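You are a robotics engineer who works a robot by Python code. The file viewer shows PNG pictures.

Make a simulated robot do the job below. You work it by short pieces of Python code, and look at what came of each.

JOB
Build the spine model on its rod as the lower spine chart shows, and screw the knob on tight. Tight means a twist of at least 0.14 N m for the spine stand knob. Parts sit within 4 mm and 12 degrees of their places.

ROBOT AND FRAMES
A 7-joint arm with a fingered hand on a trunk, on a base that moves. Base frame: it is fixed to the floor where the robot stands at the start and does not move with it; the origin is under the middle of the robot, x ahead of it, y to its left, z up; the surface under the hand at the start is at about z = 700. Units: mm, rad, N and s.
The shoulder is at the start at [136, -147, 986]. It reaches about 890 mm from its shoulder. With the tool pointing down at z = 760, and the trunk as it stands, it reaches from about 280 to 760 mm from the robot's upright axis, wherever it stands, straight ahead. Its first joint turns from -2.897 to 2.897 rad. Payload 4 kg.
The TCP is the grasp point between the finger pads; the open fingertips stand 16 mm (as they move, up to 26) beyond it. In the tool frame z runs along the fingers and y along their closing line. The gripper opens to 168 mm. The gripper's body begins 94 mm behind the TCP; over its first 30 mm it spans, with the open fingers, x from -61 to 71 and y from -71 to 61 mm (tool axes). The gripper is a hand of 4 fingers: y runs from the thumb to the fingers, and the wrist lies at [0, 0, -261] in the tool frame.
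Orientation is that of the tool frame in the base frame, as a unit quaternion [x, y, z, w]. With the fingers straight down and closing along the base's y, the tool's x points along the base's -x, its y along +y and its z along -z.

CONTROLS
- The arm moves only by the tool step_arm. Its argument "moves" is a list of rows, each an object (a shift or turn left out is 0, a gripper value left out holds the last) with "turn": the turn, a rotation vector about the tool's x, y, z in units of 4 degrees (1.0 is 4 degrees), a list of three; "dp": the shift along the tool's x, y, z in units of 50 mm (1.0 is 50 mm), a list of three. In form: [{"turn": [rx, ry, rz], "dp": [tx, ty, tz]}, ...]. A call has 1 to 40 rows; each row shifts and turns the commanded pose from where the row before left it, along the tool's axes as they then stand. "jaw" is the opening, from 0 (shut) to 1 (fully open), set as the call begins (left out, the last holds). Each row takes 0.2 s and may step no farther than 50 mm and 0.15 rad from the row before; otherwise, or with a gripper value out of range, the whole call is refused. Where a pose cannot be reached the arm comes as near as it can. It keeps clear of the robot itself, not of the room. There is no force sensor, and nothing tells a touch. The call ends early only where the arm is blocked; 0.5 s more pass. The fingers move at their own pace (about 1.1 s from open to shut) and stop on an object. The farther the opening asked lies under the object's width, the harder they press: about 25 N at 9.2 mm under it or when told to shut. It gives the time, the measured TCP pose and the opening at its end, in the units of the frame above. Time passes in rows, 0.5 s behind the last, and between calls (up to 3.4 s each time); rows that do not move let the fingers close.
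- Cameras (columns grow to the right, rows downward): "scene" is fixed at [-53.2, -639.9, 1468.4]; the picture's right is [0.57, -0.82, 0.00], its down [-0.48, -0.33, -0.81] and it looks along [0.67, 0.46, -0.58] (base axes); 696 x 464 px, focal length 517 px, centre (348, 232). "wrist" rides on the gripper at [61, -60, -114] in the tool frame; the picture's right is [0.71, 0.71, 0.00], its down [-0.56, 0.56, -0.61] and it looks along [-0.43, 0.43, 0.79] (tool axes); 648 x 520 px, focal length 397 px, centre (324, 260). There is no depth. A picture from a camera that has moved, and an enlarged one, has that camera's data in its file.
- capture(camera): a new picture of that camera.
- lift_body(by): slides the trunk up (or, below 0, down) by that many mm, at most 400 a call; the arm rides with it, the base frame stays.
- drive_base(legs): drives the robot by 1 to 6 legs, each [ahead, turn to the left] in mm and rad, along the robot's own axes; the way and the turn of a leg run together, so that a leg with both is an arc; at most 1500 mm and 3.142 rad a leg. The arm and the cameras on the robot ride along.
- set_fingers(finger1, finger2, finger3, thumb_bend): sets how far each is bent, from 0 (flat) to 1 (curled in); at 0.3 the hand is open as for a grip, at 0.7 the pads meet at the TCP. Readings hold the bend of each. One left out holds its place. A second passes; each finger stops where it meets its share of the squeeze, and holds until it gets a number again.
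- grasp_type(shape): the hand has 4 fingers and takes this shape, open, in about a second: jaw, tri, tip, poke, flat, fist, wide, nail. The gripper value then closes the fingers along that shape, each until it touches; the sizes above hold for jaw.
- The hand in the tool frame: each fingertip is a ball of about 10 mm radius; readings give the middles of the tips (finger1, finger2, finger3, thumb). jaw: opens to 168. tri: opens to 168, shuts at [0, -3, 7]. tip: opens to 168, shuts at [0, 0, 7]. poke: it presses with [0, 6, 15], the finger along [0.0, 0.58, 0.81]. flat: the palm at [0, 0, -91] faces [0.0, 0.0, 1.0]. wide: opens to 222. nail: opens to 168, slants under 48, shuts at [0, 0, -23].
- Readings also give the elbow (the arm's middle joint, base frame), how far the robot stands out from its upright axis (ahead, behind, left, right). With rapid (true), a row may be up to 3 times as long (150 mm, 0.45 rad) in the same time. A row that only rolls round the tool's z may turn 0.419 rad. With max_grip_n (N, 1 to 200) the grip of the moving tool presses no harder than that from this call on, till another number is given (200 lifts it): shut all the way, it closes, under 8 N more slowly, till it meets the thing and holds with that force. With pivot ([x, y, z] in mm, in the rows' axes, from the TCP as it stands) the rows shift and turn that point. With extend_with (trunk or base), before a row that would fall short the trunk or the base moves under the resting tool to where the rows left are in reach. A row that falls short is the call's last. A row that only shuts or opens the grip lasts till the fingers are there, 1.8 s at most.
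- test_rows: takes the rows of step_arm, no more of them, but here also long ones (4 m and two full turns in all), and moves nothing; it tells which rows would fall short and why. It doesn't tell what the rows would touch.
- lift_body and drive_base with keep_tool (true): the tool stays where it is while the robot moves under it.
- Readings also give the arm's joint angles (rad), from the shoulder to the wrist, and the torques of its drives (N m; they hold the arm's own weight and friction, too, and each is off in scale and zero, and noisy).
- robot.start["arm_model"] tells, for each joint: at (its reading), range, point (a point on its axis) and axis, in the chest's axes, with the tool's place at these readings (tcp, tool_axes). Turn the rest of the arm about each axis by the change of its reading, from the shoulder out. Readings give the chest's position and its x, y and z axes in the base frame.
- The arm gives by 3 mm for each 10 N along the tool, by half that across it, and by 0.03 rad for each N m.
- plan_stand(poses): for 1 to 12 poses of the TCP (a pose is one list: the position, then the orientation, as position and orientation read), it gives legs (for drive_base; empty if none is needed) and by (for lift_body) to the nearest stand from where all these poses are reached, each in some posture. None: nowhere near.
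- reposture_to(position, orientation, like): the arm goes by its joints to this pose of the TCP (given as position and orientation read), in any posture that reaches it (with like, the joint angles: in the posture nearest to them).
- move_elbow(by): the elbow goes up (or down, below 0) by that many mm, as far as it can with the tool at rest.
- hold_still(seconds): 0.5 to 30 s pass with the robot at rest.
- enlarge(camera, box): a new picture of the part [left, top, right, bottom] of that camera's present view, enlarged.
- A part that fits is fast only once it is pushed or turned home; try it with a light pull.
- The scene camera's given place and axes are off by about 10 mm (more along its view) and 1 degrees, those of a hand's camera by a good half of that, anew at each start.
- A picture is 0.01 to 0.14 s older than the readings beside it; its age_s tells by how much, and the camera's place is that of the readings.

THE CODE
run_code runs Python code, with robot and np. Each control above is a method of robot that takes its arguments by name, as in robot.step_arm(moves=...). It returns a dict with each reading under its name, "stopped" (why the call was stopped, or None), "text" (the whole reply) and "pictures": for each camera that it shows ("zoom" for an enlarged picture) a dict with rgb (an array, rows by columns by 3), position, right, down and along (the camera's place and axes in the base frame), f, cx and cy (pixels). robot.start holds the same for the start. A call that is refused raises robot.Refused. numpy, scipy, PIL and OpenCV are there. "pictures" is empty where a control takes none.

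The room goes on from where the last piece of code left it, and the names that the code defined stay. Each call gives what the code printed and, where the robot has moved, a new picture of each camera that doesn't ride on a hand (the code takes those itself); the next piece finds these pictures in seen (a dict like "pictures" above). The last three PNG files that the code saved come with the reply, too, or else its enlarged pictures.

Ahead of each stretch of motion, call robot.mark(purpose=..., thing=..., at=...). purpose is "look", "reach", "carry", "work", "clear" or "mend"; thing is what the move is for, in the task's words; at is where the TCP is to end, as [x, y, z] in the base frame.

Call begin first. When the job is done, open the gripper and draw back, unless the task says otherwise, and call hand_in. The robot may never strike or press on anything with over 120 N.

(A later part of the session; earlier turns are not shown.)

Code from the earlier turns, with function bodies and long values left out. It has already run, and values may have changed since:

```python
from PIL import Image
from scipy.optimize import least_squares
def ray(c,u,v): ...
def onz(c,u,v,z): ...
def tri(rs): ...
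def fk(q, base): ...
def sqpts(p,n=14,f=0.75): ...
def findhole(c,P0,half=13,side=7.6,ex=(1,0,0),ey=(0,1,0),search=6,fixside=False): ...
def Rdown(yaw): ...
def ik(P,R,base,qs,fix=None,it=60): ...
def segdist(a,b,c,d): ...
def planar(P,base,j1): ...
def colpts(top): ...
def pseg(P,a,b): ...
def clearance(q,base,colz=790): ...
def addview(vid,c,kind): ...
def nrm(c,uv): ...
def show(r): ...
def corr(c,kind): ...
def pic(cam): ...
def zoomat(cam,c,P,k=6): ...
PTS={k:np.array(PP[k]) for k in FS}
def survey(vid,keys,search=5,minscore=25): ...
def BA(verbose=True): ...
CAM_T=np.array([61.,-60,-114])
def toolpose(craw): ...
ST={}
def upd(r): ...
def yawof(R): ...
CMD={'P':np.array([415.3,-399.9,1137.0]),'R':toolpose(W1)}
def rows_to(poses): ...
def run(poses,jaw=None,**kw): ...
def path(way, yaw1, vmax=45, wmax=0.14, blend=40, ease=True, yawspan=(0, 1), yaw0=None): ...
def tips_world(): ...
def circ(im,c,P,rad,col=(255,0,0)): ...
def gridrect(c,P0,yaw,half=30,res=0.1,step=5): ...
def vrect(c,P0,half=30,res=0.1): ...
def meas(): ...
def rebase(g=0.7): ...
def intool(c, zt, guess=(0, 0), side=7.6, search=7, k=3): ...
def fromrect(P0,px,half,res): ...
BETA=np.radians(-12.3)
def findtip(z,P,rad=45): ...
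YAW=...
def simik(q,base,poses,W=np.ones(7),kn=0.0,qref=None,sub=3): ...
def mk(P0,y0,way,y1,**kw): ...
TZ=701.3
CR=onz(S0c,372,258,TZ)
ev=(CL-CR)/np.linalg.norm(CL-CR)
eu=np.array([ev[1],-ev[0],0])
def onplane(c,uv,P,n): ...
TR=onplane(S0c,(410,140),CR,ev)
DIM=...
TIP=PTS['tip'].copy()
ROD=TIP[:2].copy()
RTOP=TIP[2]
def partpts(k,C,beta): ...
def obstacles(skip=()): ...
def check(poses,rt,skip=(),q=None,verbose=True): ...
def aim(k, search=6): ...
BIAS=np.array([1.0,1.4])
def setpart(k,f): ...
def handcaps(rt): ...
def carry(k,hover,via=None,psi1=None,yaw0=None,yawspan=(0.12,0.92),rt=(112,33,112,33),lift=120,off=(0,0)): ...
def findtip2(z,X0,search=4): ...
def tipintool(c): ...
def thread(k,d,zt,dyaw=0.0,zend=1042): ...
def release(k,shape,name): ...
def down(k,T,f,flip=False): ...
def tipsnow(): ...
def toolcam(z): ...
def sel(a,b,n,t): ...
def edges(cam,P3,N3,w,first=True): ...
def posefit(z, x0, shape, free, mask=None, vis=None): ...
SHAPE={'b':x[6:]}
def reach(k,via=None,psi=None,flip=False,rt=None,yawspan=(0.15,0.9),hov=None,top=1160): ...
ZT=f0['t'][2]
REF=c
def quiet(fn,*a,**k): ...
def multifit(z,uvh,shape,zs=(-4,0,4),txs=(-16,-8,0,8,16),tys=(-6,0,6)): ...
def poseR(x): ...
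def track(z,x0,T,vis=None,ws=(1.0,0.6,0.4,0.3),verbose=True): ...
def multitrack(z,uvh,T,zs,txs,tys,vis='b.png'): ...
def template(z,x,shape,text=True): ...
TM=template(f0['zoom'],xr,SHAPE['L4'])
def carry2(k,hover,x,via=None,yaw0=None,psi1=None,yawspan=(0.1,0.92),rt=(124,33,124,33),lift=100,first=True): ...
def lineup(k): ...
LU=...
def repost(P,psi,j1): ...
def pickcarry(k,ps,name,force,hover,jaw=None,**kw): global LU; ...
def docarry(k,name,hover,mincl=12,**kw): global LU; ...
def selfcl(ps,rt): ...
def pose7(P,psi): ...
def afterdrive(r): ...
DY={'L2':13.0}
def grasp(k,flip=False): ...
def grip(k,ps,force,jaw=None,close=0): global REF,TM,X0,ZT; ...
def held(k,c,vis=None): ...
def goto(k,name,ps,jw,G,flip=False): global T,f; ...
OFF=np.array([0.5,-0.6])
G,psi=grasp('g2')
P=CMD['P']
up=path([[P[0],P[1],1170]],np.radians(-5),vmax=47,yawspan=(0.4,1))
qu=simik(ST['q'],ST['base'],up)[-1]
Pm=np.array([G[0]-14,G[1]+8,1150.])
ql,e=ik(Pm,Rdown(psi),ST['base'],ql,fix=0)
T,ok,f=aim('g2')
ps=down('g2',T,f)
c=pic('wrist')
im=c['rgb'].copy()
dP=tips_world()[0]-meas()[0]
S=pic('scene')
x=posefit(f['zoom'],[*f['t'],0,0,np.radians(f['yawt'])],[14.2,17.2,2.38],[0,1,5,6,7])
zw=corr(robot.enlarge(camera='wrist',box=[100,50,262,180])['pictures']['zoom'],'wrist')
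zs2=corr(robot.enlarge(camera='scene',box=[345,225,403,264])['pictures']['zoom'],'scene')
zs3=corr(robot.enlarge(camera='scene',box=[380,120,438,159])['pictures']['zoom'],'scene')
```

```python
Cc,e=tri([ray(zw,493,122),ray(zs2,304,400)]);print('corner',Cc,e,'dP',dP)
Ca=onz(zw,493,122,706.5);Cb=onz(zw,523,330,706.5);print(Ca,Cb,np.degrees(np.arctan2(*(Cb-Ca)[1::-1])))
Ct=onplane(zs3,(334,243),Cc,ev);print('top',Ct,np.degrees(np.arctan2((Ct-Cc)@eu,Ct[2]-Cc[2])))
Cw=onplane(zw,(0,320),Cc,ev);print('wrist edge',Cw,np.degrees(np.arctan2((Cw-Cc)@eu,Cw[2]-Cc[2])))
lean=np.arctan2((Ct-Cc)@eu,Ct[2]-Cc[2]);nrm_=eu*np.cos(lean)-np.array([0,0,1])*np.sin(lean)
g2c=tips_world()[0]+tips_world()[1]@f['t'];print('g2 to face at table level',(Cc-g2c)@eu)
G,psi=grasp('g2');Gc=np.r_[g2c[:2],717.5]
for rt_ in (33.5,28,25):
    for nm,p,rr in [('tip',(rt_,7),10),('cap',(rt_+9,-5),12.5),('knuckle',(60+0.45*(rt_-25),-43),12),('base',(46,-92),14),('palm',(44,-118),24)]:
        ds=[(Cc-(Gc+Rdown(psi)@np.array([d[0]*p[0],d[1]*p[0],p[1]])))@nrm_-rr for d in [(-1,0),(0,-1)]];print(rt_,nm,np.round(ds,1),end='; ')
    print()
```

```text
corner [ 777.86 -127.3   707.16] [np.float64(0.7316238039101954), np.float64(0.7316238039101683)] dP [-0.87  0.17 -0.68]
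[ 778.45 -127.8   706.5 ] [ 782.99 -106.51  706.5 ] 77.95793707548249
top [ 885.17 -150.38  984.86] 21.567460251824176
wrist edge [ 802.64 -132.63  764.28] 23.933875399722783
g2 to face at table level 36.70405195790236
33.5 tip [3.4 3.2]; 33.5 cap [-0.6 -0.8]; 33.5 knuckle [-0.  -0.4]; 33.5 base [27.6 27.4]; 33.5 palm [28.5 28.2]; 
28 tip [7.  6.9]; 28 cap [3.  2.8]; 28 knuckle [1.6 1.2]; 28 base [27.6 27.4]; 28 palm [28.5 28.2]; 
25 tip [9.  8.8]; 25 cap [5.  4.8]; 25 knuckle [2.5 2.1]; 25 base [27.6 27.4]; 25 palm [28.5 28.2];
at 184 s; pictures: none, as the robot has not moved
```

```python
CR=np.r_[Cc[:2]-dP[:2],TZ]-eu*(Cc[2]-TZ)*np.tan(lean);TR=CR+(Ct-Cc)*1.02;CL=CR+ev*403
def grip(k,ps,force,jaw=None,close=0,off=(0,0),tol=3):
    global REF,ZT,TM,X0
    r=run(ps,jaw=jaw);print(' tq',r['joint torques'],r['fingertips'])
    c=pic('wrist');f0=intool(c,meas()[0][2]-PTS[k][2],guess=BIAS+off);ZT=f0['t'][2]
    Image.fromarray(c['rgb']).save('a.png');Image.fromarray(c['rgb']).save('pre.png')
    if not(np.hypot(*(f0['t'][:2]-BIAS-off))<3 and f0['rms']<0.25): return False
    s0=[DIM[k][1]/2-(0.5 if k[0] in 'LT' else 1.1),DIM[k][0]/2-(0.5 if k[0] in 'LT' else 1.2),2.38]
    y0=np.radians(DY.get(k,0));y=y0+(np.radians(f0['yawt'])-y0+np.pi/4)%(np.pi/2)-np.pi/4
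    if k[0] in SHAPE: x=posefit(f0['zoom'],[*f0['t'],0,0,y],SHAPE[k[0]],[0,1,2,5]);ZT=x[2]
    else: x=posefit(f0['zoom'],[*f0['t'],0,0,y],s0,[0,1,5,6,7])
    SHAPE[k]=x[6:];X0=x[:6]
    if k[0] in 'LT': TM=template(f0['zoom'],X0,SHAPE[k]);xs,_=track(f0['zoom'],X0,TM);TM['dx']=X0-xs
    r=run([(CMD['P'],CMD['R'])],jaw=close,max_grip_n=force);print(' tips',r['fingertips'],'tq',r['joint torques'])
    c=pic('wrist');REF=c;Image.fromarray(c['rgb']).save('a.png');x=held(k,c)[0]
    return abs(x[3:6]-[0,0,y0]).max()<np.radians(4) and np.hypot(*(x[:2]-BIAS))<tol
T2=T-eu*5.8;T2[2]=717.2
ps=down('g2',T2,f);check(ps,[33.5]*4,skip=['g2'])
okg=grip('g2',ps,10,off=(Rdown(psi).T@(eu*5.8))[:2],tol=8);print(okg,tipsnow())
S=pic('scene');Image.fromarray(zoomat('scene',S,PTS['g2']+[0,0,30],6)['rgb']).save('b.png')
```

```text
4 rows; end q [-1.12  0.53  0.95  1.76  0.    0.43 -2.17] j4 1.76 1.8 j7 -2.18 -2.17 {'arm-rod': (44, 3), 'arm-chart': (43, 3), 'hand-chart': (1, 3)}
t 185.5 pos [745.9 -79.6 718.1] err [-0.44 -0.4   0.9 ] rot(mrad) [-1.35 -2.49 -4.06] w 47.6 q [-1.1   0.52  0.95  1.76  0.    0.43 -2.17] chest 1099.8
 tq [-0.29, 0.44, -14.77, -3.17, 0.07, -0.12, -0.02] [[32.5, 0.2, 7.5], [0.2, 32.7, 7.5], [-33.2, -0.3, 6.6], [0.0, -32.3, 6.6]]
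hole in tool [-3.12 -3.06  7.79] side 7.67 yaw 32.8 rms 0.01 sc 49
fit [-3.46 -2.79  8.4 ] tilt/yaw deg [ 0.    0.   32.95] shape [14.28 17.1   2.38] n 198 / 220 rms 0.048
t 186.4 pos [746.9 -78.8 718.7] err [0.56 0.4  1.5 ] rot(mrad) [-1.35 -2.49 -4.06] w 27.2 q [-1.1   0.52  0.95  1.76  0.    0.43 -2.17] chest 1099.9
 tips [[21.1, -0.1, 7.6], [-0.4, 26.9, 7.3], [-26.5, 0.5, 7.7], [0.6, -24.7, 7.2]] tq [-0.33, 0.17, -14.22, -3.16, -0.09, -0.23, -0.01]
hole in tool [-0.12  0.48  8.4 ] side 7.67 yaw 31.2 rms 0.01 sc 47
fit [-0.54  0.85  9.23] tilt/yaw deg [-0.09 -0.02 31.34] shape [14.28 17.1   2.38] n 121 / 220 rms 0.036
True [[22.5, 0.0, 9.7], [1.2, 25.6, 8.6], [-25.2, 0.2, 9.7], [0.5, -24.9, 8.8]]
at 186 s; pictures: scene, pre.png, a.png, b.png
```

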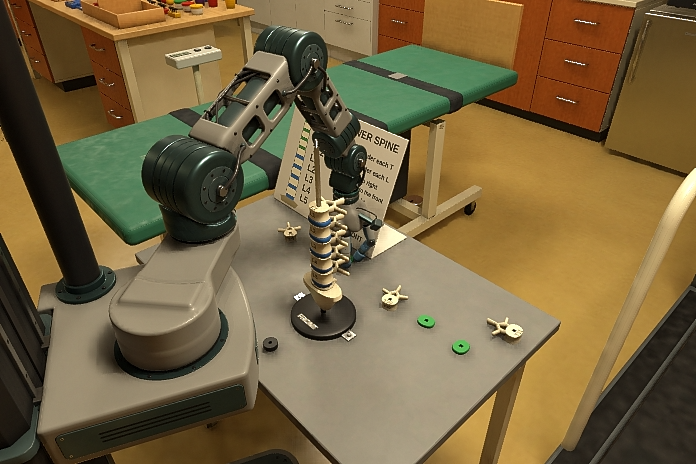

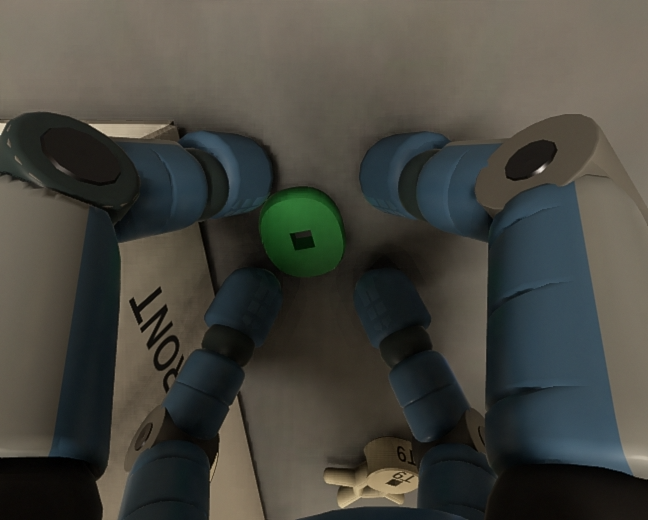

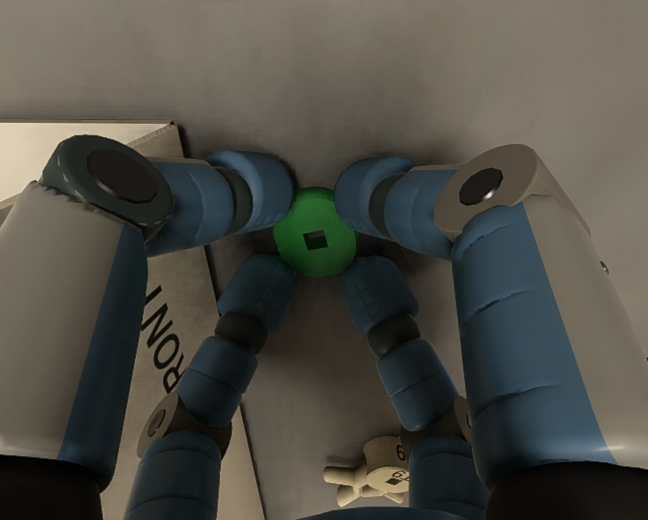

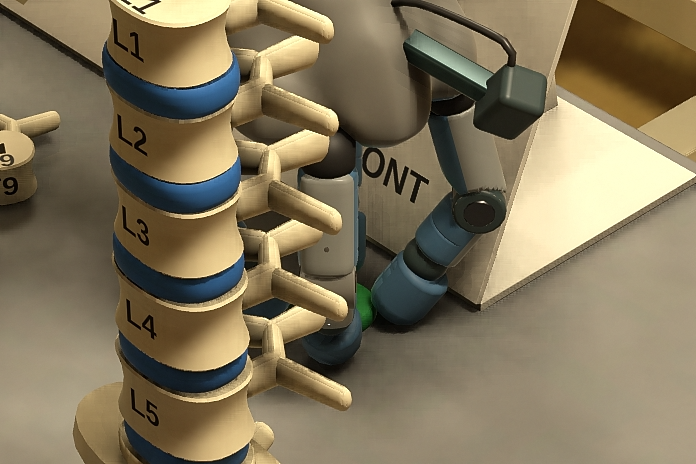

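```python
robot.mark(purpose='carry',thing='green disc for T12',at=[float(TIP[0]),float(TIP[1]),1045.])
P=CMD['P'].copy();r=run([(P+[0,0,d]-eu*d*0.1,CMD['R']) for d in (6,16,32)]);print(r['fingertips'])
c=pic('wrist');Image.fromarray(c['rgb']).save('a.png');x,f_=held('g2',c,vis='b.png')
```

```text
t 187.6 pos [744.  -78.3 748.2] err [ 0.79  0.23 -1.  ] rot(mrad) [ 0.57 -1.92 -4.06] w 16.0 q [-1.11  0.52  0.85  1.82  0.    0.47 -2.17] chest 1099.8
[[15.5, -0.8, 6.2], [0.0, 18.5, 5.8], [-17.1, -0.3, 5.8], [-0.3, -17.4, 7.8]]
hole in tool [ 1.34 -5.54  8.4 ] side 6.53 yaw 30.7 rms 0.29 sc 7
fit [ 0.91 -4.85 10.54] tilt/yaw deg [-2.8   0.22 31.04] shape [14.28 17.1   2.38] n 23 / 220 rms 0.062
at 188 s; pictures: scene, a.png, b.png
```

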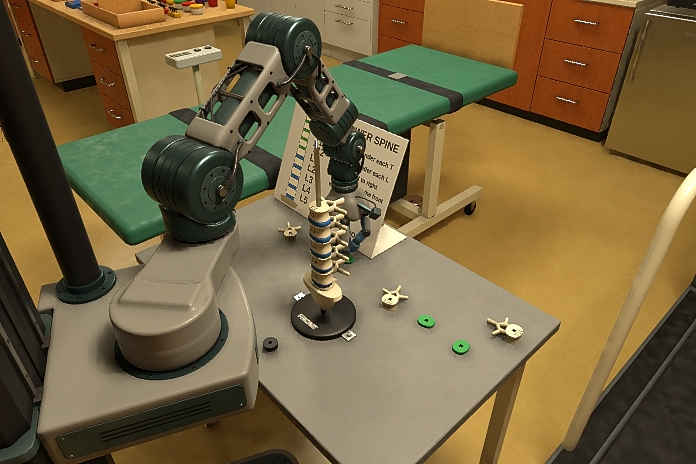

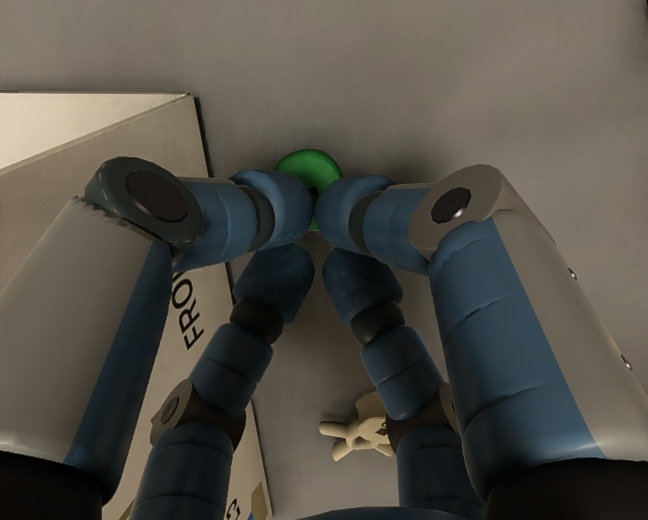

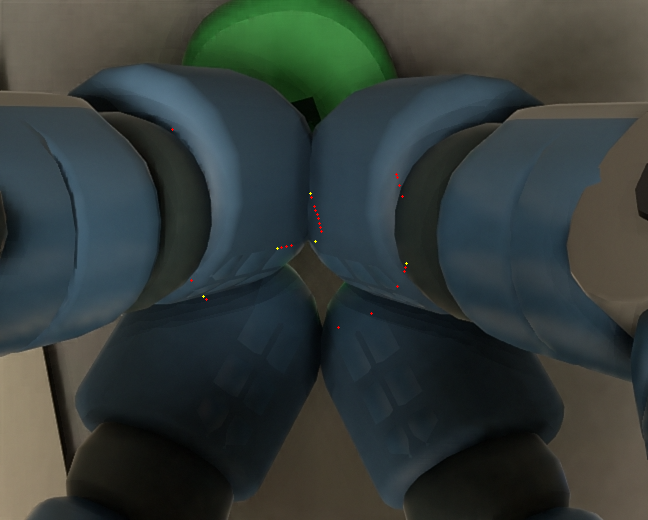

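```python
robot.mark(purpose='mend',thing='green disc for T12',at=[695.,-60.,718.5])
P=CMD['P'].copy();r=run([(P+[-1,0,-d],CMD['R']) for d in (1,3,6,9)],jaw=48/168);print(r['fingertips'],tipsnow())
c=pic('wrist');Image.fromarray(c['rgb']).save('a.png');f=intool(c,meas()[0][2]-PTS['g2'][2],guess=(0,0),search=8)
Pm,R=meas();Cg=Pm+R@np.r_[f['t'][:2]-BIAS,0];print(Cg,(Cc-dP-Cg)@eu)
```

```text
t 189.2 pos [742.3 -78.6 740.1] err [ 0.09 -0.07 -0.1 ] rot(mrad) [ 0.    0.   -4.06] w 48.2 q [-1.1   0.52  0.87  1.81  0.    0.45 -2.17] chest 1099.8
[[34.3, -0.2, 7.7], [0.9, 32.1, 5.9], [-33.7, 0.5, 6.8], [0.4, -34.6, 7.0]] [[33.8, -0.1, 7.1], [0.4, 33.1, 6.1], [-34.2, 0.0, 7.1], [-0.3, -34.0, 7.1]]
hole in tool [-2.09 -2.76 29.78] side 7.69 yaw 27.7 rms 0.01 sc 53
[748.34 -80.9  739.59] 39.49800051237462
at 189 s; pictures: scene, a.png
```

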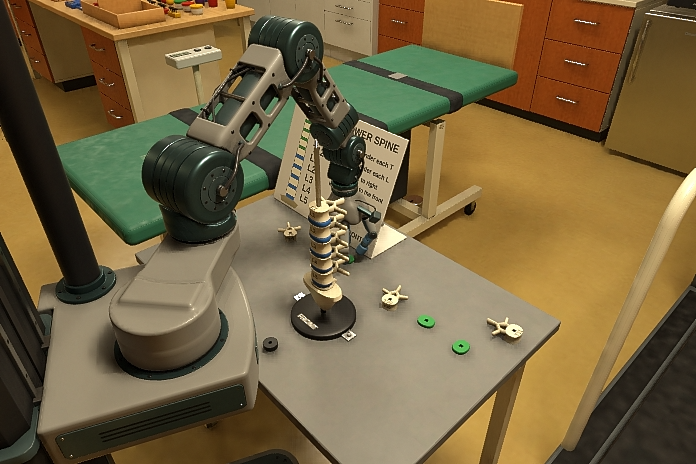

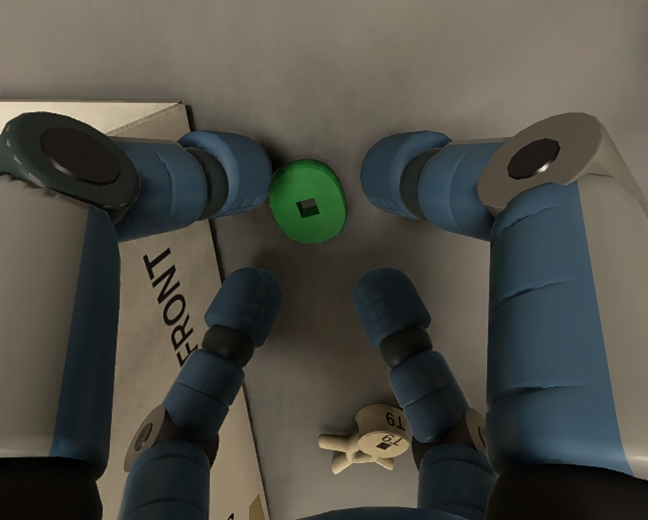

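```python
A=np.r_[(Cg-eu*4.5+CMD['P']-Pm)[:2],718.7];dirn=-eu*np.cos(0.17)+ev*np.sin(0.17);R0=CMD['R']
ps=[(A+[0,0,dz],R0) for dz in (12,4,0)]+[(A+dirn*s,R0) for s in (4,11,20,30,40,50,58,62)]
qs,res=check(ps,[34]*4,skip=['g2'])
if min(v[0] for kk,v in res.items() if kk[1]!='chart')>15:
    r=run(ps);print(r['joint torques'],r['fingertips'])
    c=pic('wrist');Image.fromarray(c['rgb']).save('a.png');f=intool(c,meas()[0][2]-PTS['g2'][2],guess=(-4,-4),search=8)
```

```text
11 rows; end q [-1.18  0.56  0.85  2.02  0.    0.27 -2.14] j4 1.78 2.02 j7 -2.17 -2.14 {'arm-rod': (44, 2), 'arm-column': (46, 10), 'arm-chart': (47, 2), 'hand-stand': (28, 10), 'hand-column': (32, 10), 'hand-chart': (4, 2)}
t 191.7 pos [686.5 -55.9 718.3] err [ 1.37  0.38 -0.4 ] rot(mrad) [ 0.57 -1.92 -4.06] w 48.1 q [-1.2   0.59  0.85  2.01  0.    0.27 -2.15] chest 1101.2
[-0.15, 0.44, -13.38, -2.44, 0.12, -0.07, 0.02] [[34.3, -0.2, 7.7], [0.9, 32.1, 5.9], [-33.7, 0.5, 6.8], [0.4, -34.6, 7.0]]
hole in tool [-7.42 -9.07  8.11] side 7.66 yaw 29.0 rms 0.01 sc 48
at 192 s; pictures: scene, a.png
```

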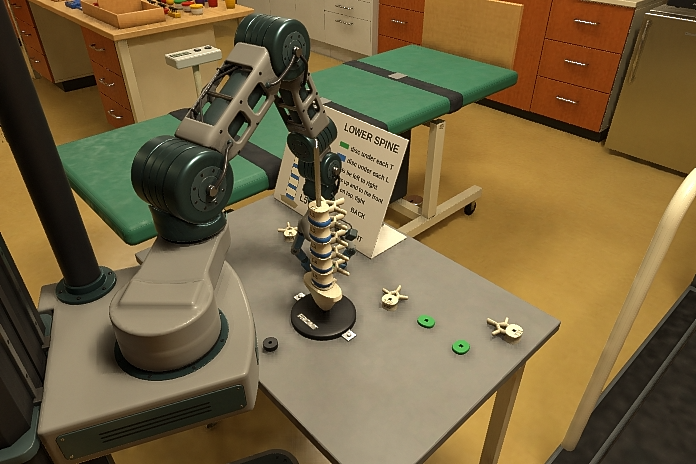

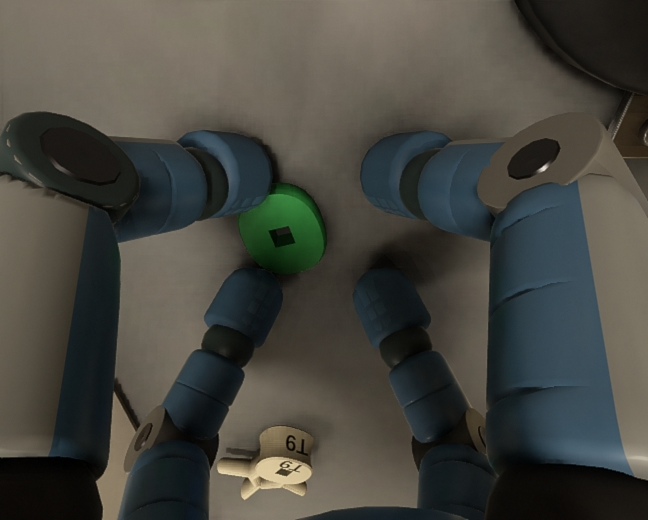

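```python
setpart('g2',f);print(PTS['g2'],YAW['g2'])
DY['g2']=-90;G,psi=grasp('g2');P=CMD['P'].copy();print(np.degrees(psi))
ps=[(P+[1.5,0,8],CMD['R'])];sv=dict(CMD);CMD['P']=ps[0][0]
ps+=path([[700,-45,765],[718,-15,795],[G[0],G[1]+5,795]],psi,blend=25,vmax=30,yawspan=(0.2,0.95),wmax=0.145);CMD.update(sv)
print(np.array([np.r_[p,np.degrees(yawof(R_))] for p,R_ in ps]))
qs,res=check(ps,[34]*4,skip=['g2']);check(ps[-1:],[126,93,126,93],skip=['g2'],q=qs[-1]);check([(np.r_[G[:2],700],Rdown(psi))],[126,70,126,70],skip=['g2'],q=qs[-1])
print(robot.test_rows(moves=rows_to(ps))['text'])
```

```text
[699.07 -61.   709.81] 3.989008479990254
-86.01099152000975
[[686.63 -56.28 726.7   33.12]
 [691.61 -52.08 740.95  33.12]
 [695.34 -48.69 751.32  27.17]
 [697.29 -46.59 756.23  19.29]
 [699.3  -44.2  760.98  11.4 ]
 [701.37 -41.53 765.56   3.51]
 [703.49 -38.57 769.93  -4.38]
 [705.65 -35.36 774.1  -12.26]
 [707.85 -31.89 778.03 -20.15]
 [710.05 -28.28 781.84 -28.04]
 [712.1  -25.09 786.05 -35.92]
 [713.3  -24.06 791.24 -43.81]
 [711.73 -28.35 794.2  -51.7 ]
 [709.45 -33.49 794.91 -59.58]
 [707.08 -38.66 795.   -67.47]
 [704.69 -43.83 795.   -75.36]
 [702.31 -48.99 795.   -83.24]
 [699.07 -56.   795.   -86.01]]
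18 rows; end q [-1.42  0.88  0.68  1.92  0.    0.54 -0.14] j4 1.87 2.02 j7 -2.14 -0.14 {'arm-column': (49, 0), 'hand-stand': (34, 0), 'hand-column': (25, 6), 'hand-chart': (49, 7)}
1 rows; end q [-1.42  0.88  0.68  1.92  0.    0.54 -0.14] j4 1.92 1.92 j7 -0.14 -0.14 {'hand-stand': (39, 0), 'hand-column': (36, 0), 'hand-chart': (21, 0)}
1 rows; end q [-1.39  0.85  0.98  1.82  0.    0.34 -0.14] j4 1.82 1.82 j7 -0.14 -0.14 {'arm-rod': (48, 0), 'arm-column': (48, 0), 'hand-stand': (22, 0), 'hand-column': (49, 0), 'hand-chart': (7, 0), 'hand-T10': (22, 0), 'hand-T9': (27, 0)}
every row is in reach
fingertips at the last pose, as now bent (base frame): [[697.0, -22.0, 788.0], [732.0, -54.0, 789.0], [702.0, -90.0, 788.0], [665.0, -59.0, 788.0]]
at 192 s; pictures: scene
```

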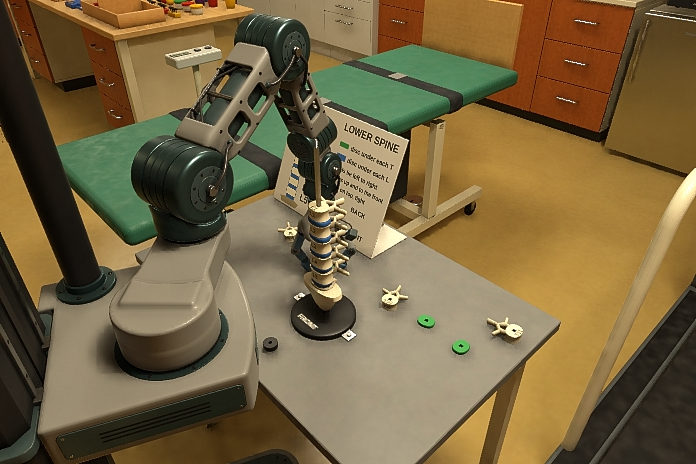

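```python
r=run(ps)
r=robot.grasp_type(shape='nail');upd(r);print(r['fingertips'],r['text'][:0])
P=CMD['P'].copy();E=np.r_[G[:2],765]
r=run([(P+(E-P)*s,CMD['R']) for s in (0.1,0.25,0.45,0.65,0.85,1)],jaw=41/168);show(r);print(tipsnow())
c=pic('wrist');Image.fromarray(c['rgb']).save('a.png')
S=pic('scene');Image.fromarray(zoomat('scene',S,E+[0,0,30],3.5)['rgb']).save('b.png')
```

```text
t 195.7 pos [700.8 -56.4 795.3] err [ 1.73 -0.4   0.3 ] rot(mrad) [ 1.36  1.46 -3.12] w 48.1 q [-1.39  0.84  0.67  1.93 -0.    0.54 -0.13] chest 1101.2
[[114.3, 0.6, -6.1], [-0.4, 92.5, 8.3], [-114.7, -0.2, -5.4], [-0.2, -91.7, 7.2]] 
t 198.4 pos [699.4 -61.  765.2] err [0.33 0.   0.2 ] rot(mrad) [2.73 2.93 2.53] w 54.5 q [-1.42  0.9   0.78  1.89 -0.    0.47 -0.16] chest 1103.3
t 198.4 stop None pos [699.4, -61.0, 765.2] q [0.681, 0.732, 0.0, -0.002] w 54.5
 joints [-1.419, 0.895, 0.78, 1.888, -0.002, 0.475, -0.157] base [164.7, -116.3, -0.611] chest 1103.3 tq [-0.41, 0.37, -14.17, -3.61, 0.04, -0.01, 0.02]
 bend [0.04, 0.6, 0.04, 0.45] tips [[123.3, -0.2, -13.5], [-0.3, 36.9, -13.5], [-124.5, 0.1, -12.7], [0.0, -33.6, -17.7]]
[[124.3, 0.5, -12.4], [-0.3, 32.6, -19.9], [-124.3, -0.4, -13.2], [0.3, -31.5, -22.7]]
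at 199 s; pictures: scene, a.png, b.png
```

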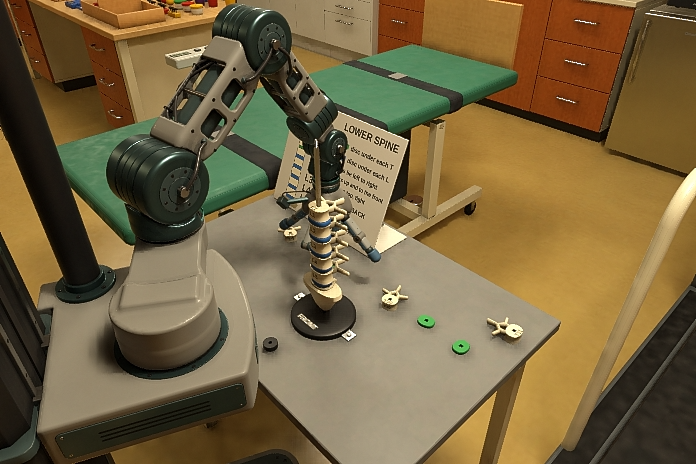

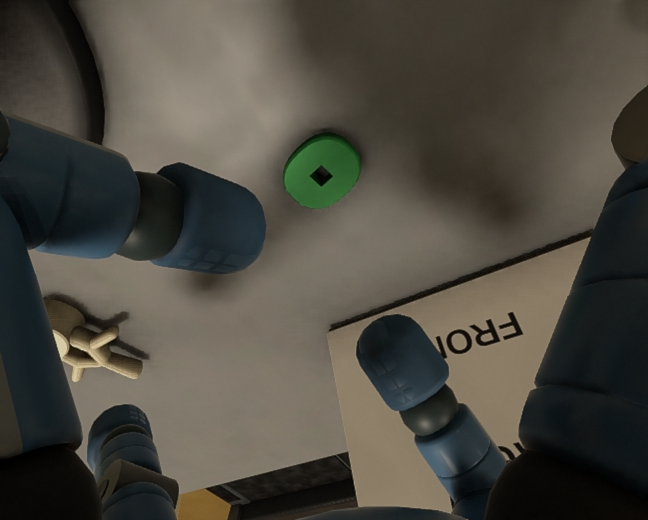

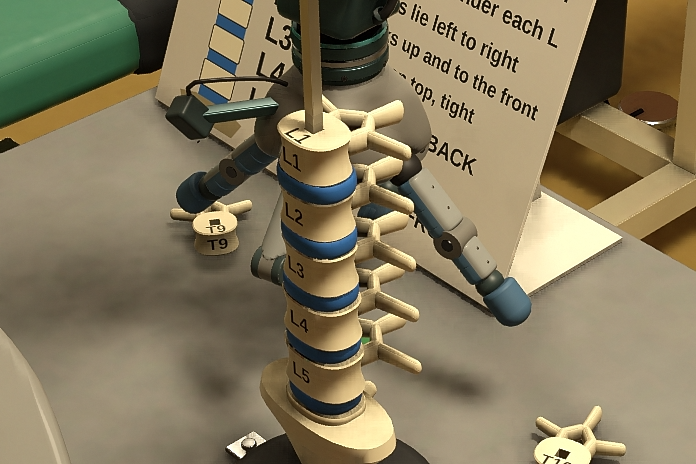

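```python
T,ok,f=aim('g2');setpart('g2',f);G,psi=grasp('g2');R1=Rdown(psi);dz=T[2]-G[2];print(dz,np.degrees(psi),tipsnow())
ps=[(np.r_[T[:2],z+dz],R1) for z in (748,728,714,707,702,698)]
r=run(ps);show(r);print(meas()[0])
c=pic('wrist');Image.fromarray(c['rgb']).save('a.png');f0=intool(c,meas()[0][2]-PTS['g2'][2],guess=BIAS)
x=posefit(f0['zoom'],[*f0['t'],0,0,np.radians(f0['yawt']-90)],SHAPE['g'],[0,1,2,5])
S=pic('scene');Image.fromarray(zoomat('scene',S,np.r_[G[:2],715]+[20,-45,0],5)['rgb']).save('b.png')
```

```text
hole in tool [ 2.69 -0.59 55.1 ] side 7.70 yaw 0.2 rms 0.01 sc 69
aim g2 [696.96 -59.46 717.66] vs plan [699.07 -61.   717.6 ] ok True
0.055964457417189806 -86.1091398329707 [[124.3, 0.5, -12.4], [-0.3, 32.6, -20.9], [-124.3, -0.4, -13.2], [0.3, -31.5, -22.7]]
t 200.2 pos [695.9 -59.7 697. ] err [-1.06 -0.24 -1.06] rot(mrad) [2.73 2.92 4.25] w 41.2 q [-1.39  0.85  0.99  1.82  0.    0.33 -0.15] chest 1103.3
t 200.2 stop None pos [695.9, -59.7, 697.0] q [0.681, 0.732, 0.0, -0.002] w 41.2
 joints [-1.388, 0.853, 0.988, 1.822, 0.0, 0.333, -0.147] base [164.7, -116.3, -0.611] chest 1103.3 tq [-0.09, 0.72, -14.77, -2.61, -0.04, -0.06, -0.04]
 bend [0.04, 0.66, 0.04, 0.45] tips [[123.3, -0.2, -13.5], [0.0, 29.9, -22.2], [-124.5, 0.1, -12.7], [-0.2, -30.1, -22.4]]
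[695.36 -60.23 697.12]
hole in tool [  1.8    1.04 -12.69] side 7.66 yaw 0.2 rms 0.01 sc 41
fit [  1.28   1.52 -11.83] tilt/yaw deg [  0.     0.   -89.94] shape [14.28 17.1   2.38] n 195 / 220 rms 0.045
at 200 s; pictures: scene, a.png, b.png
```

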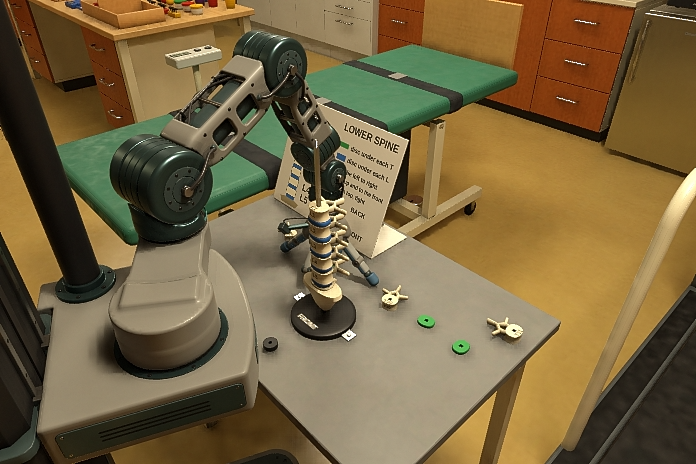

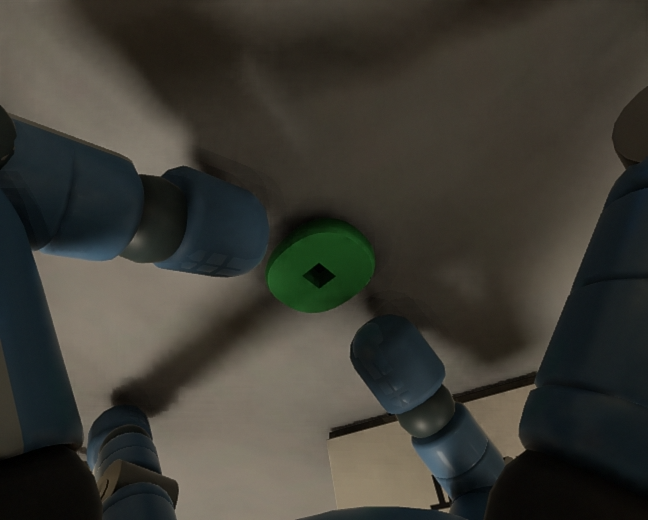

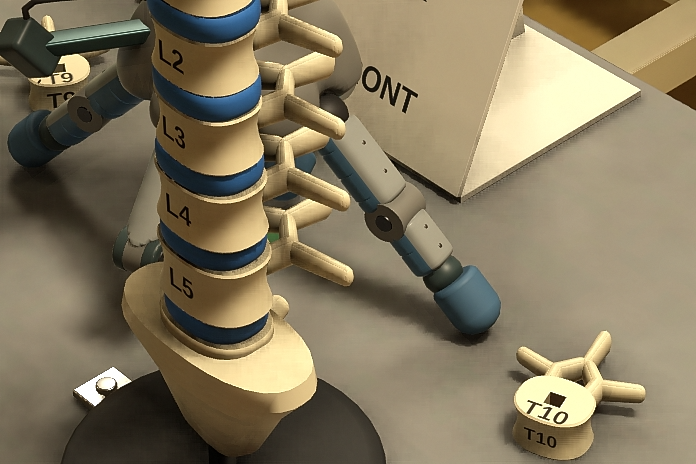

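```python
P=CMD['P'].copy();r=run([(P-[0,0,d],R1) for d in (3.5,7)]);show(r);print(meas()[0])
c=pic('wrist');Image.fromarray(c['rgb']).save('a.png');f0=intool(c,meas()[0][2]-PTS['g2'][2],guess=BIAS)
x=posefit(f0['zoom'],[*f0['t'],0,0,np.radians(f0['yawt']-90)],SHAPE['g'],[0,1,2,5])
```

```text
t 200.9 pos [696.1 -60.2 692.9] err [-0.86 -0.74  1.84] rot(mrad) [1.37 1.46 4.25] w 41.2 q [-1.38  0.85  1.    1.81  0.    0.33 -0.15] chest 1103.5
t 200.9 stop None pos [696.1, -60.2, 692.9] q [0.681, 0.732, 0.0, -0.001] w 41.2
 joints [-1.384, 0.85, 1.004, 1.813, 0.0, 0.326, -0.147] base [164.7, -116.3, -0.611] chest 1103.5 tq [0.51, 0.74, -12.36, -2.3, 0.05, -0.33, -0.01]
 bend [0.0, 0.66, 0.0, 0.45] tips [[126.6, -0.1, -13.6], [0.0, 29.9, -22.2], [-126.2, -0.4, -14.6], [-0.2, -30.1, -22.4]]
[696.52 -60.73 692.46]
hole in tool [  2.56   0.78 -17.35] side 7.62 yaw 0.2 rms 0.01 sc 37
fit [  1.76   1.53 -16.09] tilt/yaw deg [  0.     0.   -89.74] shape [14.28 17.1   2.38] n 201 / 220 rms 0.037
at 201 s; pictures: scene, a.png
```

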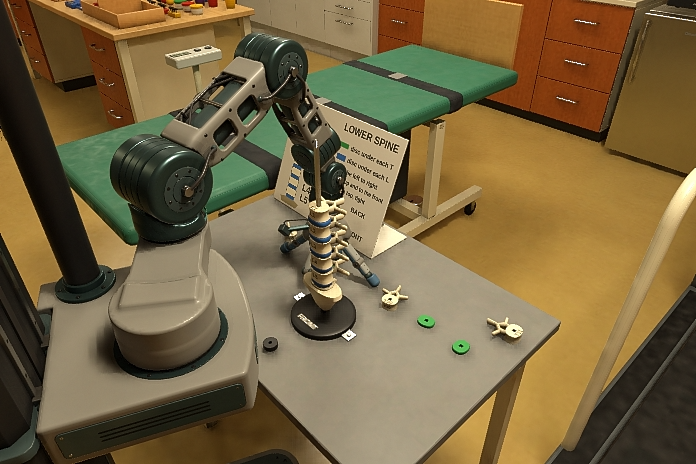

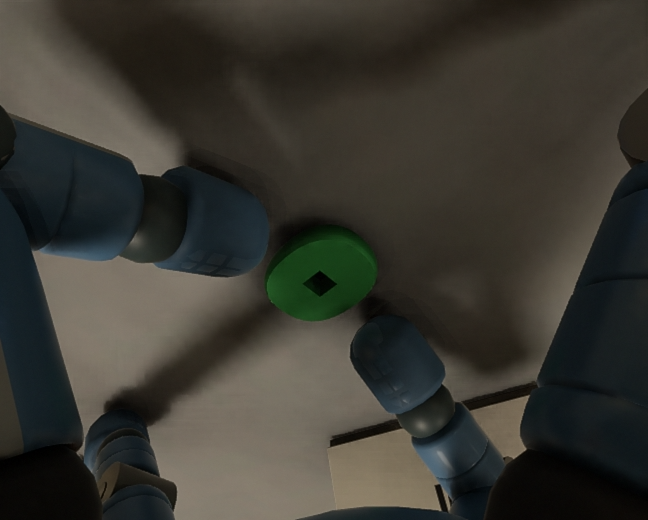

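```python
z=corr(robot.enlarge(camera='wrist',box=[130,140,310,284])['pictures']['zoom'],'wrist')
Image.fromarray(np.clip(z['rgb']*2.6,0,255).astype(np.uint8)).save('a.png');ZTH=z
z2=corr(robot.enlarge(camera='wrist',box=[310,280,490,424])['pictures']['zoom'],'wrist')
Image.fromarray(np.clip(z2['rgb']*2.6,0,255).astype(np.uint8)).save('b.png')
```

```text
at 201 s; pictures: a.png, b.png
```

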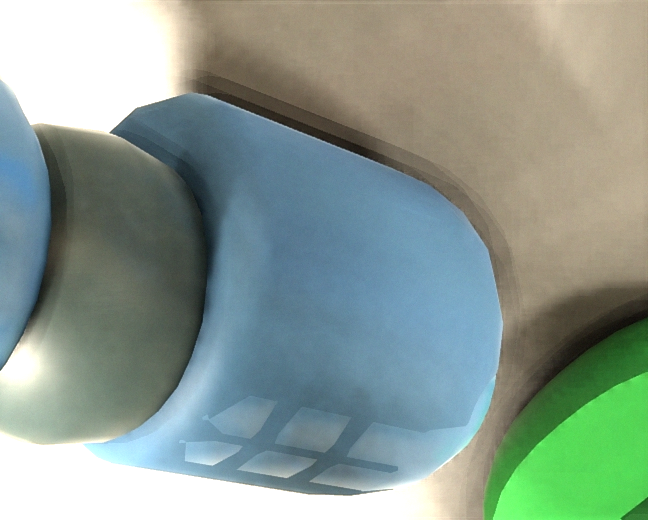

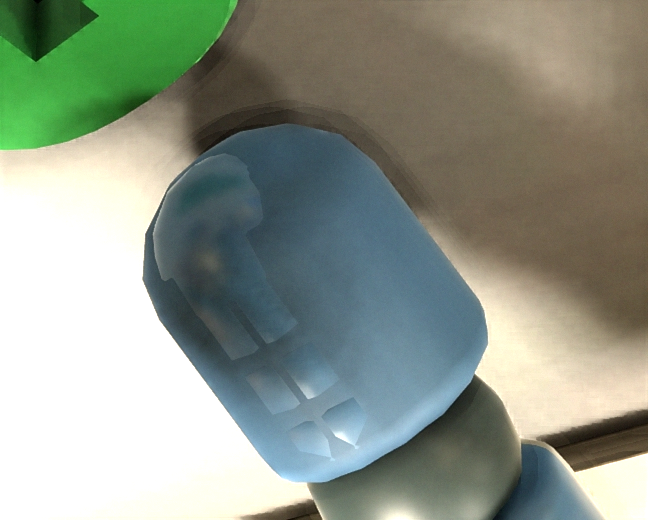

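```python
def capfit(z,lines,ends,sg,x0):
    cam=toolcam(z);o=cam['position']
    def sd(P,p):
        c0=np.array([1.0,sg*p[0]+1.3,p[1]]);a=np.array([0,-sg*np.sin(p[2]),np.cos(p[2])])
        h=(P-c0)@a;rho=np.linalg.norm((P-c0)-np.outer(h,a),axis=1)
        dr=rho-(p[3]-p[4]);dh=h+p[4]
        return np.hypot(np.maximum(dr,0),np.maximum(dh,0))+np.minimum(np.maximum(dr,dh),0)-p[4]
    def f(p):
        out=[]
        for uv in lines+ends:
            _,d=ray(cam,*uv);out.append(sd(o+np.outer(np.arange(80,170,0.25),d),p).min())
        return out
    r=least_squares(f,x0,diff_step=1e-3);p=r.x
    a=np.array([-np.sin(p[2]),np.cos(p[2])]);low=p[1]-p[4]*a[1]+(p[3]-p[4])*np.sin(p[2])+p[4]
    print('end centre r,z',p[:2],'slant',np.degrees(p[2]).round(1),'R',p[3].round(1),'corner',p[4].round(1),'lowest z',low.round(1),'rms',np.std(r.fun).round(2))
capfit(ZTH,[(215,97),(300,130),(410,177),(120,464),(220,480),(305,493)],[(460,208),(489,252),(502,322),(495,380),(460,453),(420,481),(360,494)],-1,[21,-17,1.1,12,7])
capfit(z2,[(470,289),(430,233),(375,166),(265,456),(215,393),(162,321)],[(340,136),(290,124),(245,131),(200,157),(160,203),(146,240),(143,275)],1,[21,-17,1.1,12,7])
```

```text
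end centre r,z [ 26.02 -17.77] slant 58.7 R 12.2 corner 7.8 lowest z -10.3 rms 0.16
end centre r,z [ 22.98 -17.37] slant 61.2 R 12.2 corner 9.9 lowest z -10.2 rms 0.08
at 201 s; pictures: none, as the robot has not moved
```

```python
P=CMD['P'].copy();r=run([(P-[0,0,3],R1)]);print(r['joint torques'],r['fingertips'])
c=pic('wrist');f0=intool(c,-17.5,guess=BIAS);x=posefit(f0['zoom'],[*f0['t'],0,0,np.radians(f0['yawt']-90)],SHAPE['g'],[0,1,2,5]);X0=x[:6];ZT=x[2];SHAPE['g2']=SHAPE['g']
r=run([(CMD['P'],R1)],jaw=0,max_grip_n=5);print(r['joint torques'],r['fingertips'])
c=pic('wrist');Image.fromarray(c['rgb']).save('b.png');x,f_=held('g2',c)
robot.mark(purpose='carry',thing='green disc for T12',at=[float(TIP[0]),float(TIP[1]),1020.])
P=CMD['P'].copy();r=run([(P+[0,0,d],R1) for d in (8,16,24,32,40)]);print(r['joint torques'],r['fingertips'])
c=pic('wrist');Image.fromarray(c['rgb']).save('a.png');x,f_=held('g2',c,vis='c.png')
```

```text
t 201.6 pos [697.4 -60.2 693.3] err [ 0.44 -0.74  5.24] rot(mrad) [2.83 0.1  4.25] w 41.2 q [-1.38  0.85  1.01  1.81 -0.    0.32 -0.15] chest 1102.8
[-0.18, 0.32, -10.62, -2.02, 0.2, -0.37, 0.08] [[126.0, 0.3, -15.2], [0.0, 29.9, -22.2], [-126.9, -0.7, -15.4], [-0.2, -30.1, -22.4]]
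hole in tool [  2.13   1.27 -17.5 ] side 7.70 yaw 0.1 rms 0.01 sc 43
fit [  1.97   1.42 -17.24] tilt/yaw deg [  0.     0.   -89.93] shape [14.28 17.1   2.38] n 211 / 220 rms 0.042
t 203.1 pos [697.6 -60.5 693.8] err [ 0.64 -1.04  5.74] rot(mrad) [0.   0.   4.25] w 20.7 q [-1.38  0.85  1.    1.81  0.    0.32 -0.15] chest 1102.7
[0.1, 0.33, -10.59, -1.73, -0.11, -0.2, 0.01] [[126.0, 0.3, -15.2], [-0.1, 19.5, -22.4], [-125.1, 0.6, -13.6], [0.1, -20.6, -23.0]]
hole in tool [  2.68   0.13 -17.24] side 7.68 yaw 0.2 rms 0.02 sc 35
fit [  2.58   0.21 -17.1 ] tilt/yaw deg [  0.08   0.58 -90.  ] shape [14.28 17.1   2.38] n 131 / 220 rms 0.046
t 204.6 pos [696.4 -58.5 728. ] err [-0.56  0.96 -0.06] rot(mrad) [2.73 2.92 4.25] w 20.3 q [-1.39  0.85  0.89  1.87 -0.    0.39 -0.15] chest 1103.5
[0.37, 0.07, -13.97, -3.42, 0.05, 0.11, 0.01] [[105.8, -0.9, 0.9], [-0.1, 19.5, -22.4], [-105.6, -0.1, 0.9], [0.1, -20.6, -23.0]]
hole in tool [  2.75   3.14 -17.24] side 7.58 yaw 0.5 rms 0.31 sc 21
fit [  2.63   0.18 -17.04] tilt/yaw deg [  0.17   0.99 -89.72] shape [14.28 17.1   2.38] n 117 / 220 rms 0.054
at 205 s; pictures: scene, b.png, a.png, c.png
```

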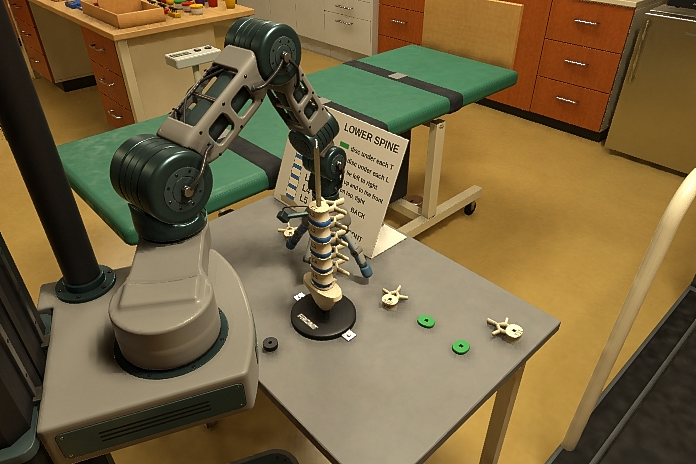

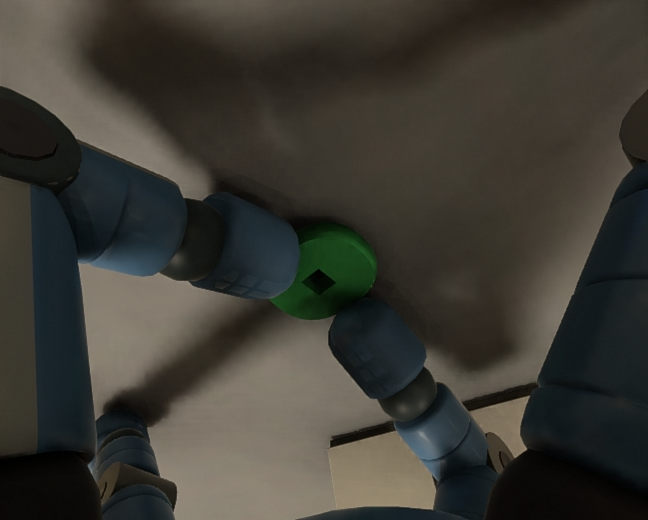

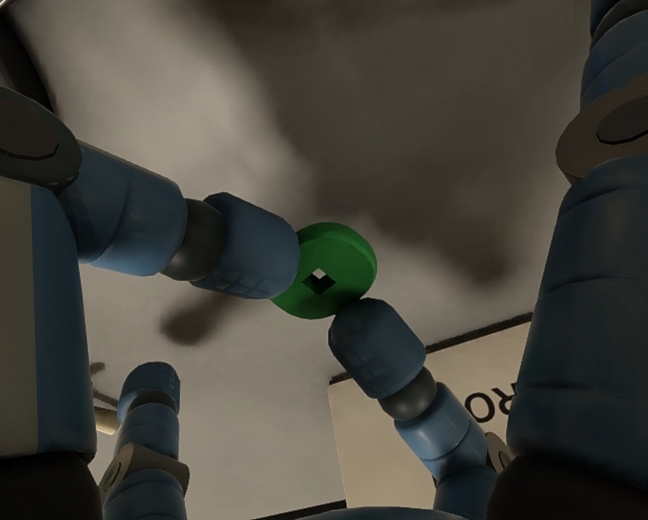

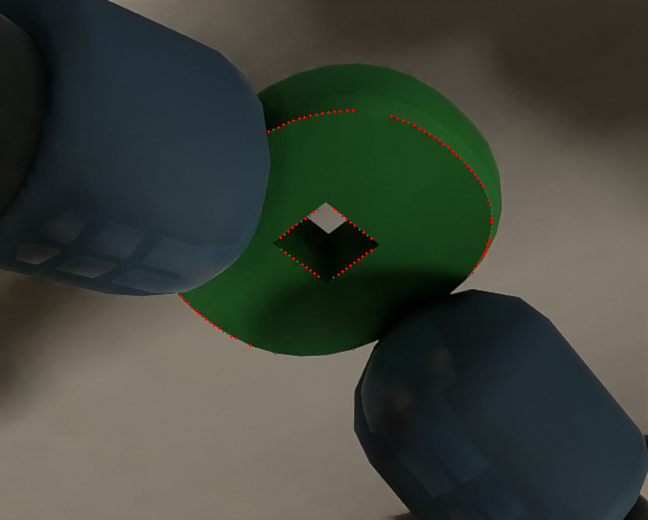

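```python
XL=x.copy()
def held(k,c,vis=None):
    global XL
    if k[0] in 'LT':
        f=intool(c,ZT,guess=BIAS);y0=X0[5];y=y0+(np.radians(f['yawt'])-y0+np.pi/4)%(np.pi/2)-np.pi/4;x0=np.r_[f['t'],0,0,y]
        x,q_=track(f['zoom'],x0,TM,vis=vis);x=x+TM['dx']
    else:
        R=toolpose(c['raw']);Pc=np.array(c['raw']['position'])-R@CAM_T;z=zoomat('wrist',c,Pc+R@XL[:3],3);best=None
        for dx,dy in [(0,0),(1.2,0),(-1.2,0),(0,1.2),(0,-1.2)]:
            x,s=quiet(posefit,z,XL[:6]+[dx,dy,0,0,0,0],SHAPE[k[0]],[0,1,2,3,4,5]);n=int(s.split(' n ')[1].split('/')[0])
            if best is None or n>best[0]: best=(n,x)
        x=posefit(z,best[1][:6],SHAPE[k[0]],[0,1,2,3,4,5],vis=vis)[:6];f=dict(zoom=z,t=x[:3])
    XL=x.copy();return x,f
def carryn(k,name,hover=50,psi1=BETA-np.pi/2,via=None,yaw0=None,yawspan=(0.3,0.95),lift=150,go=True):
    global LU
    P=CMD['P'].copy();E=np.r_[ROD+OFF-(Rdown(psi1)@np.r_[XL[:2]-BIAS,0])[:2],RTOP+hover];d=P[:2]-ROD;n=np.linalg.norm(d)
    if via is None: via=[np.r_[ROD+d/n*min(n,175),E[2]+3]]
    ps=path([P+[0,0,lift]]+via+[E],psi1,blend=60,yawspan=yawspan,yaw0=yaw0,vmax=42,wmax=0.14)
    qs,res=check(ps,(106,75,106,75),skip=[k]);t=robot.test_rows(moves=rows_to(ps))['text'].split('\n')[0];print(t)
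    if go and t.startswith('every') and min([v[0] for v in res.values() if v[1]>0]+[99])>12:
        robot.mark(purpose='carry',thing=name,at=[float(TIP[0]),float(TIP[1]),1040.])
        r=run(ps);print(r['fingertips']);LU=lineup(k)
    return ps
ps=carryn('g2','green disc for T12')
```

```text
15 rows; end q [-1.24  1.07 -0.33  1.82 -0.    1.65 -0.23] j4 1.44 1.95 j7 -0.23 0.04 {'hand-stand': (33, 0), 'hand-column': (34, 1), 'hand-chart': (22, 0)}
every row is in reach
t 208.2 pos [ 559.  -152.4 1158.9] err [-0.04  0.14 -1.36] rot(mrad) [0.   0.   2.11] w 20.3 q [-1.25  1.1  -0.32  1.81 -0.02  1.65 -0.22] chest 1100.3
[[101.9, 0.7, 3.5], [-0.1, 19.5, -22.4], [-100.9, 0.3, 2.9], [0.0, -18.8, -23.3]]
fit [  2.4    0.48 -16.88] tilt/yaw deg [ -0.78   1.98 -90.09] shape [14.28 17.1   2.38] n 61 / 220 rms 0.029
tip score 25.0
tip-bottom [-0.14  1.  ] tip-top [0.03 1.23] tilt deg [1.19 1.55] dyaw -0.05
at 208 s; pictures: scene, c.png, a.png, b.png
```

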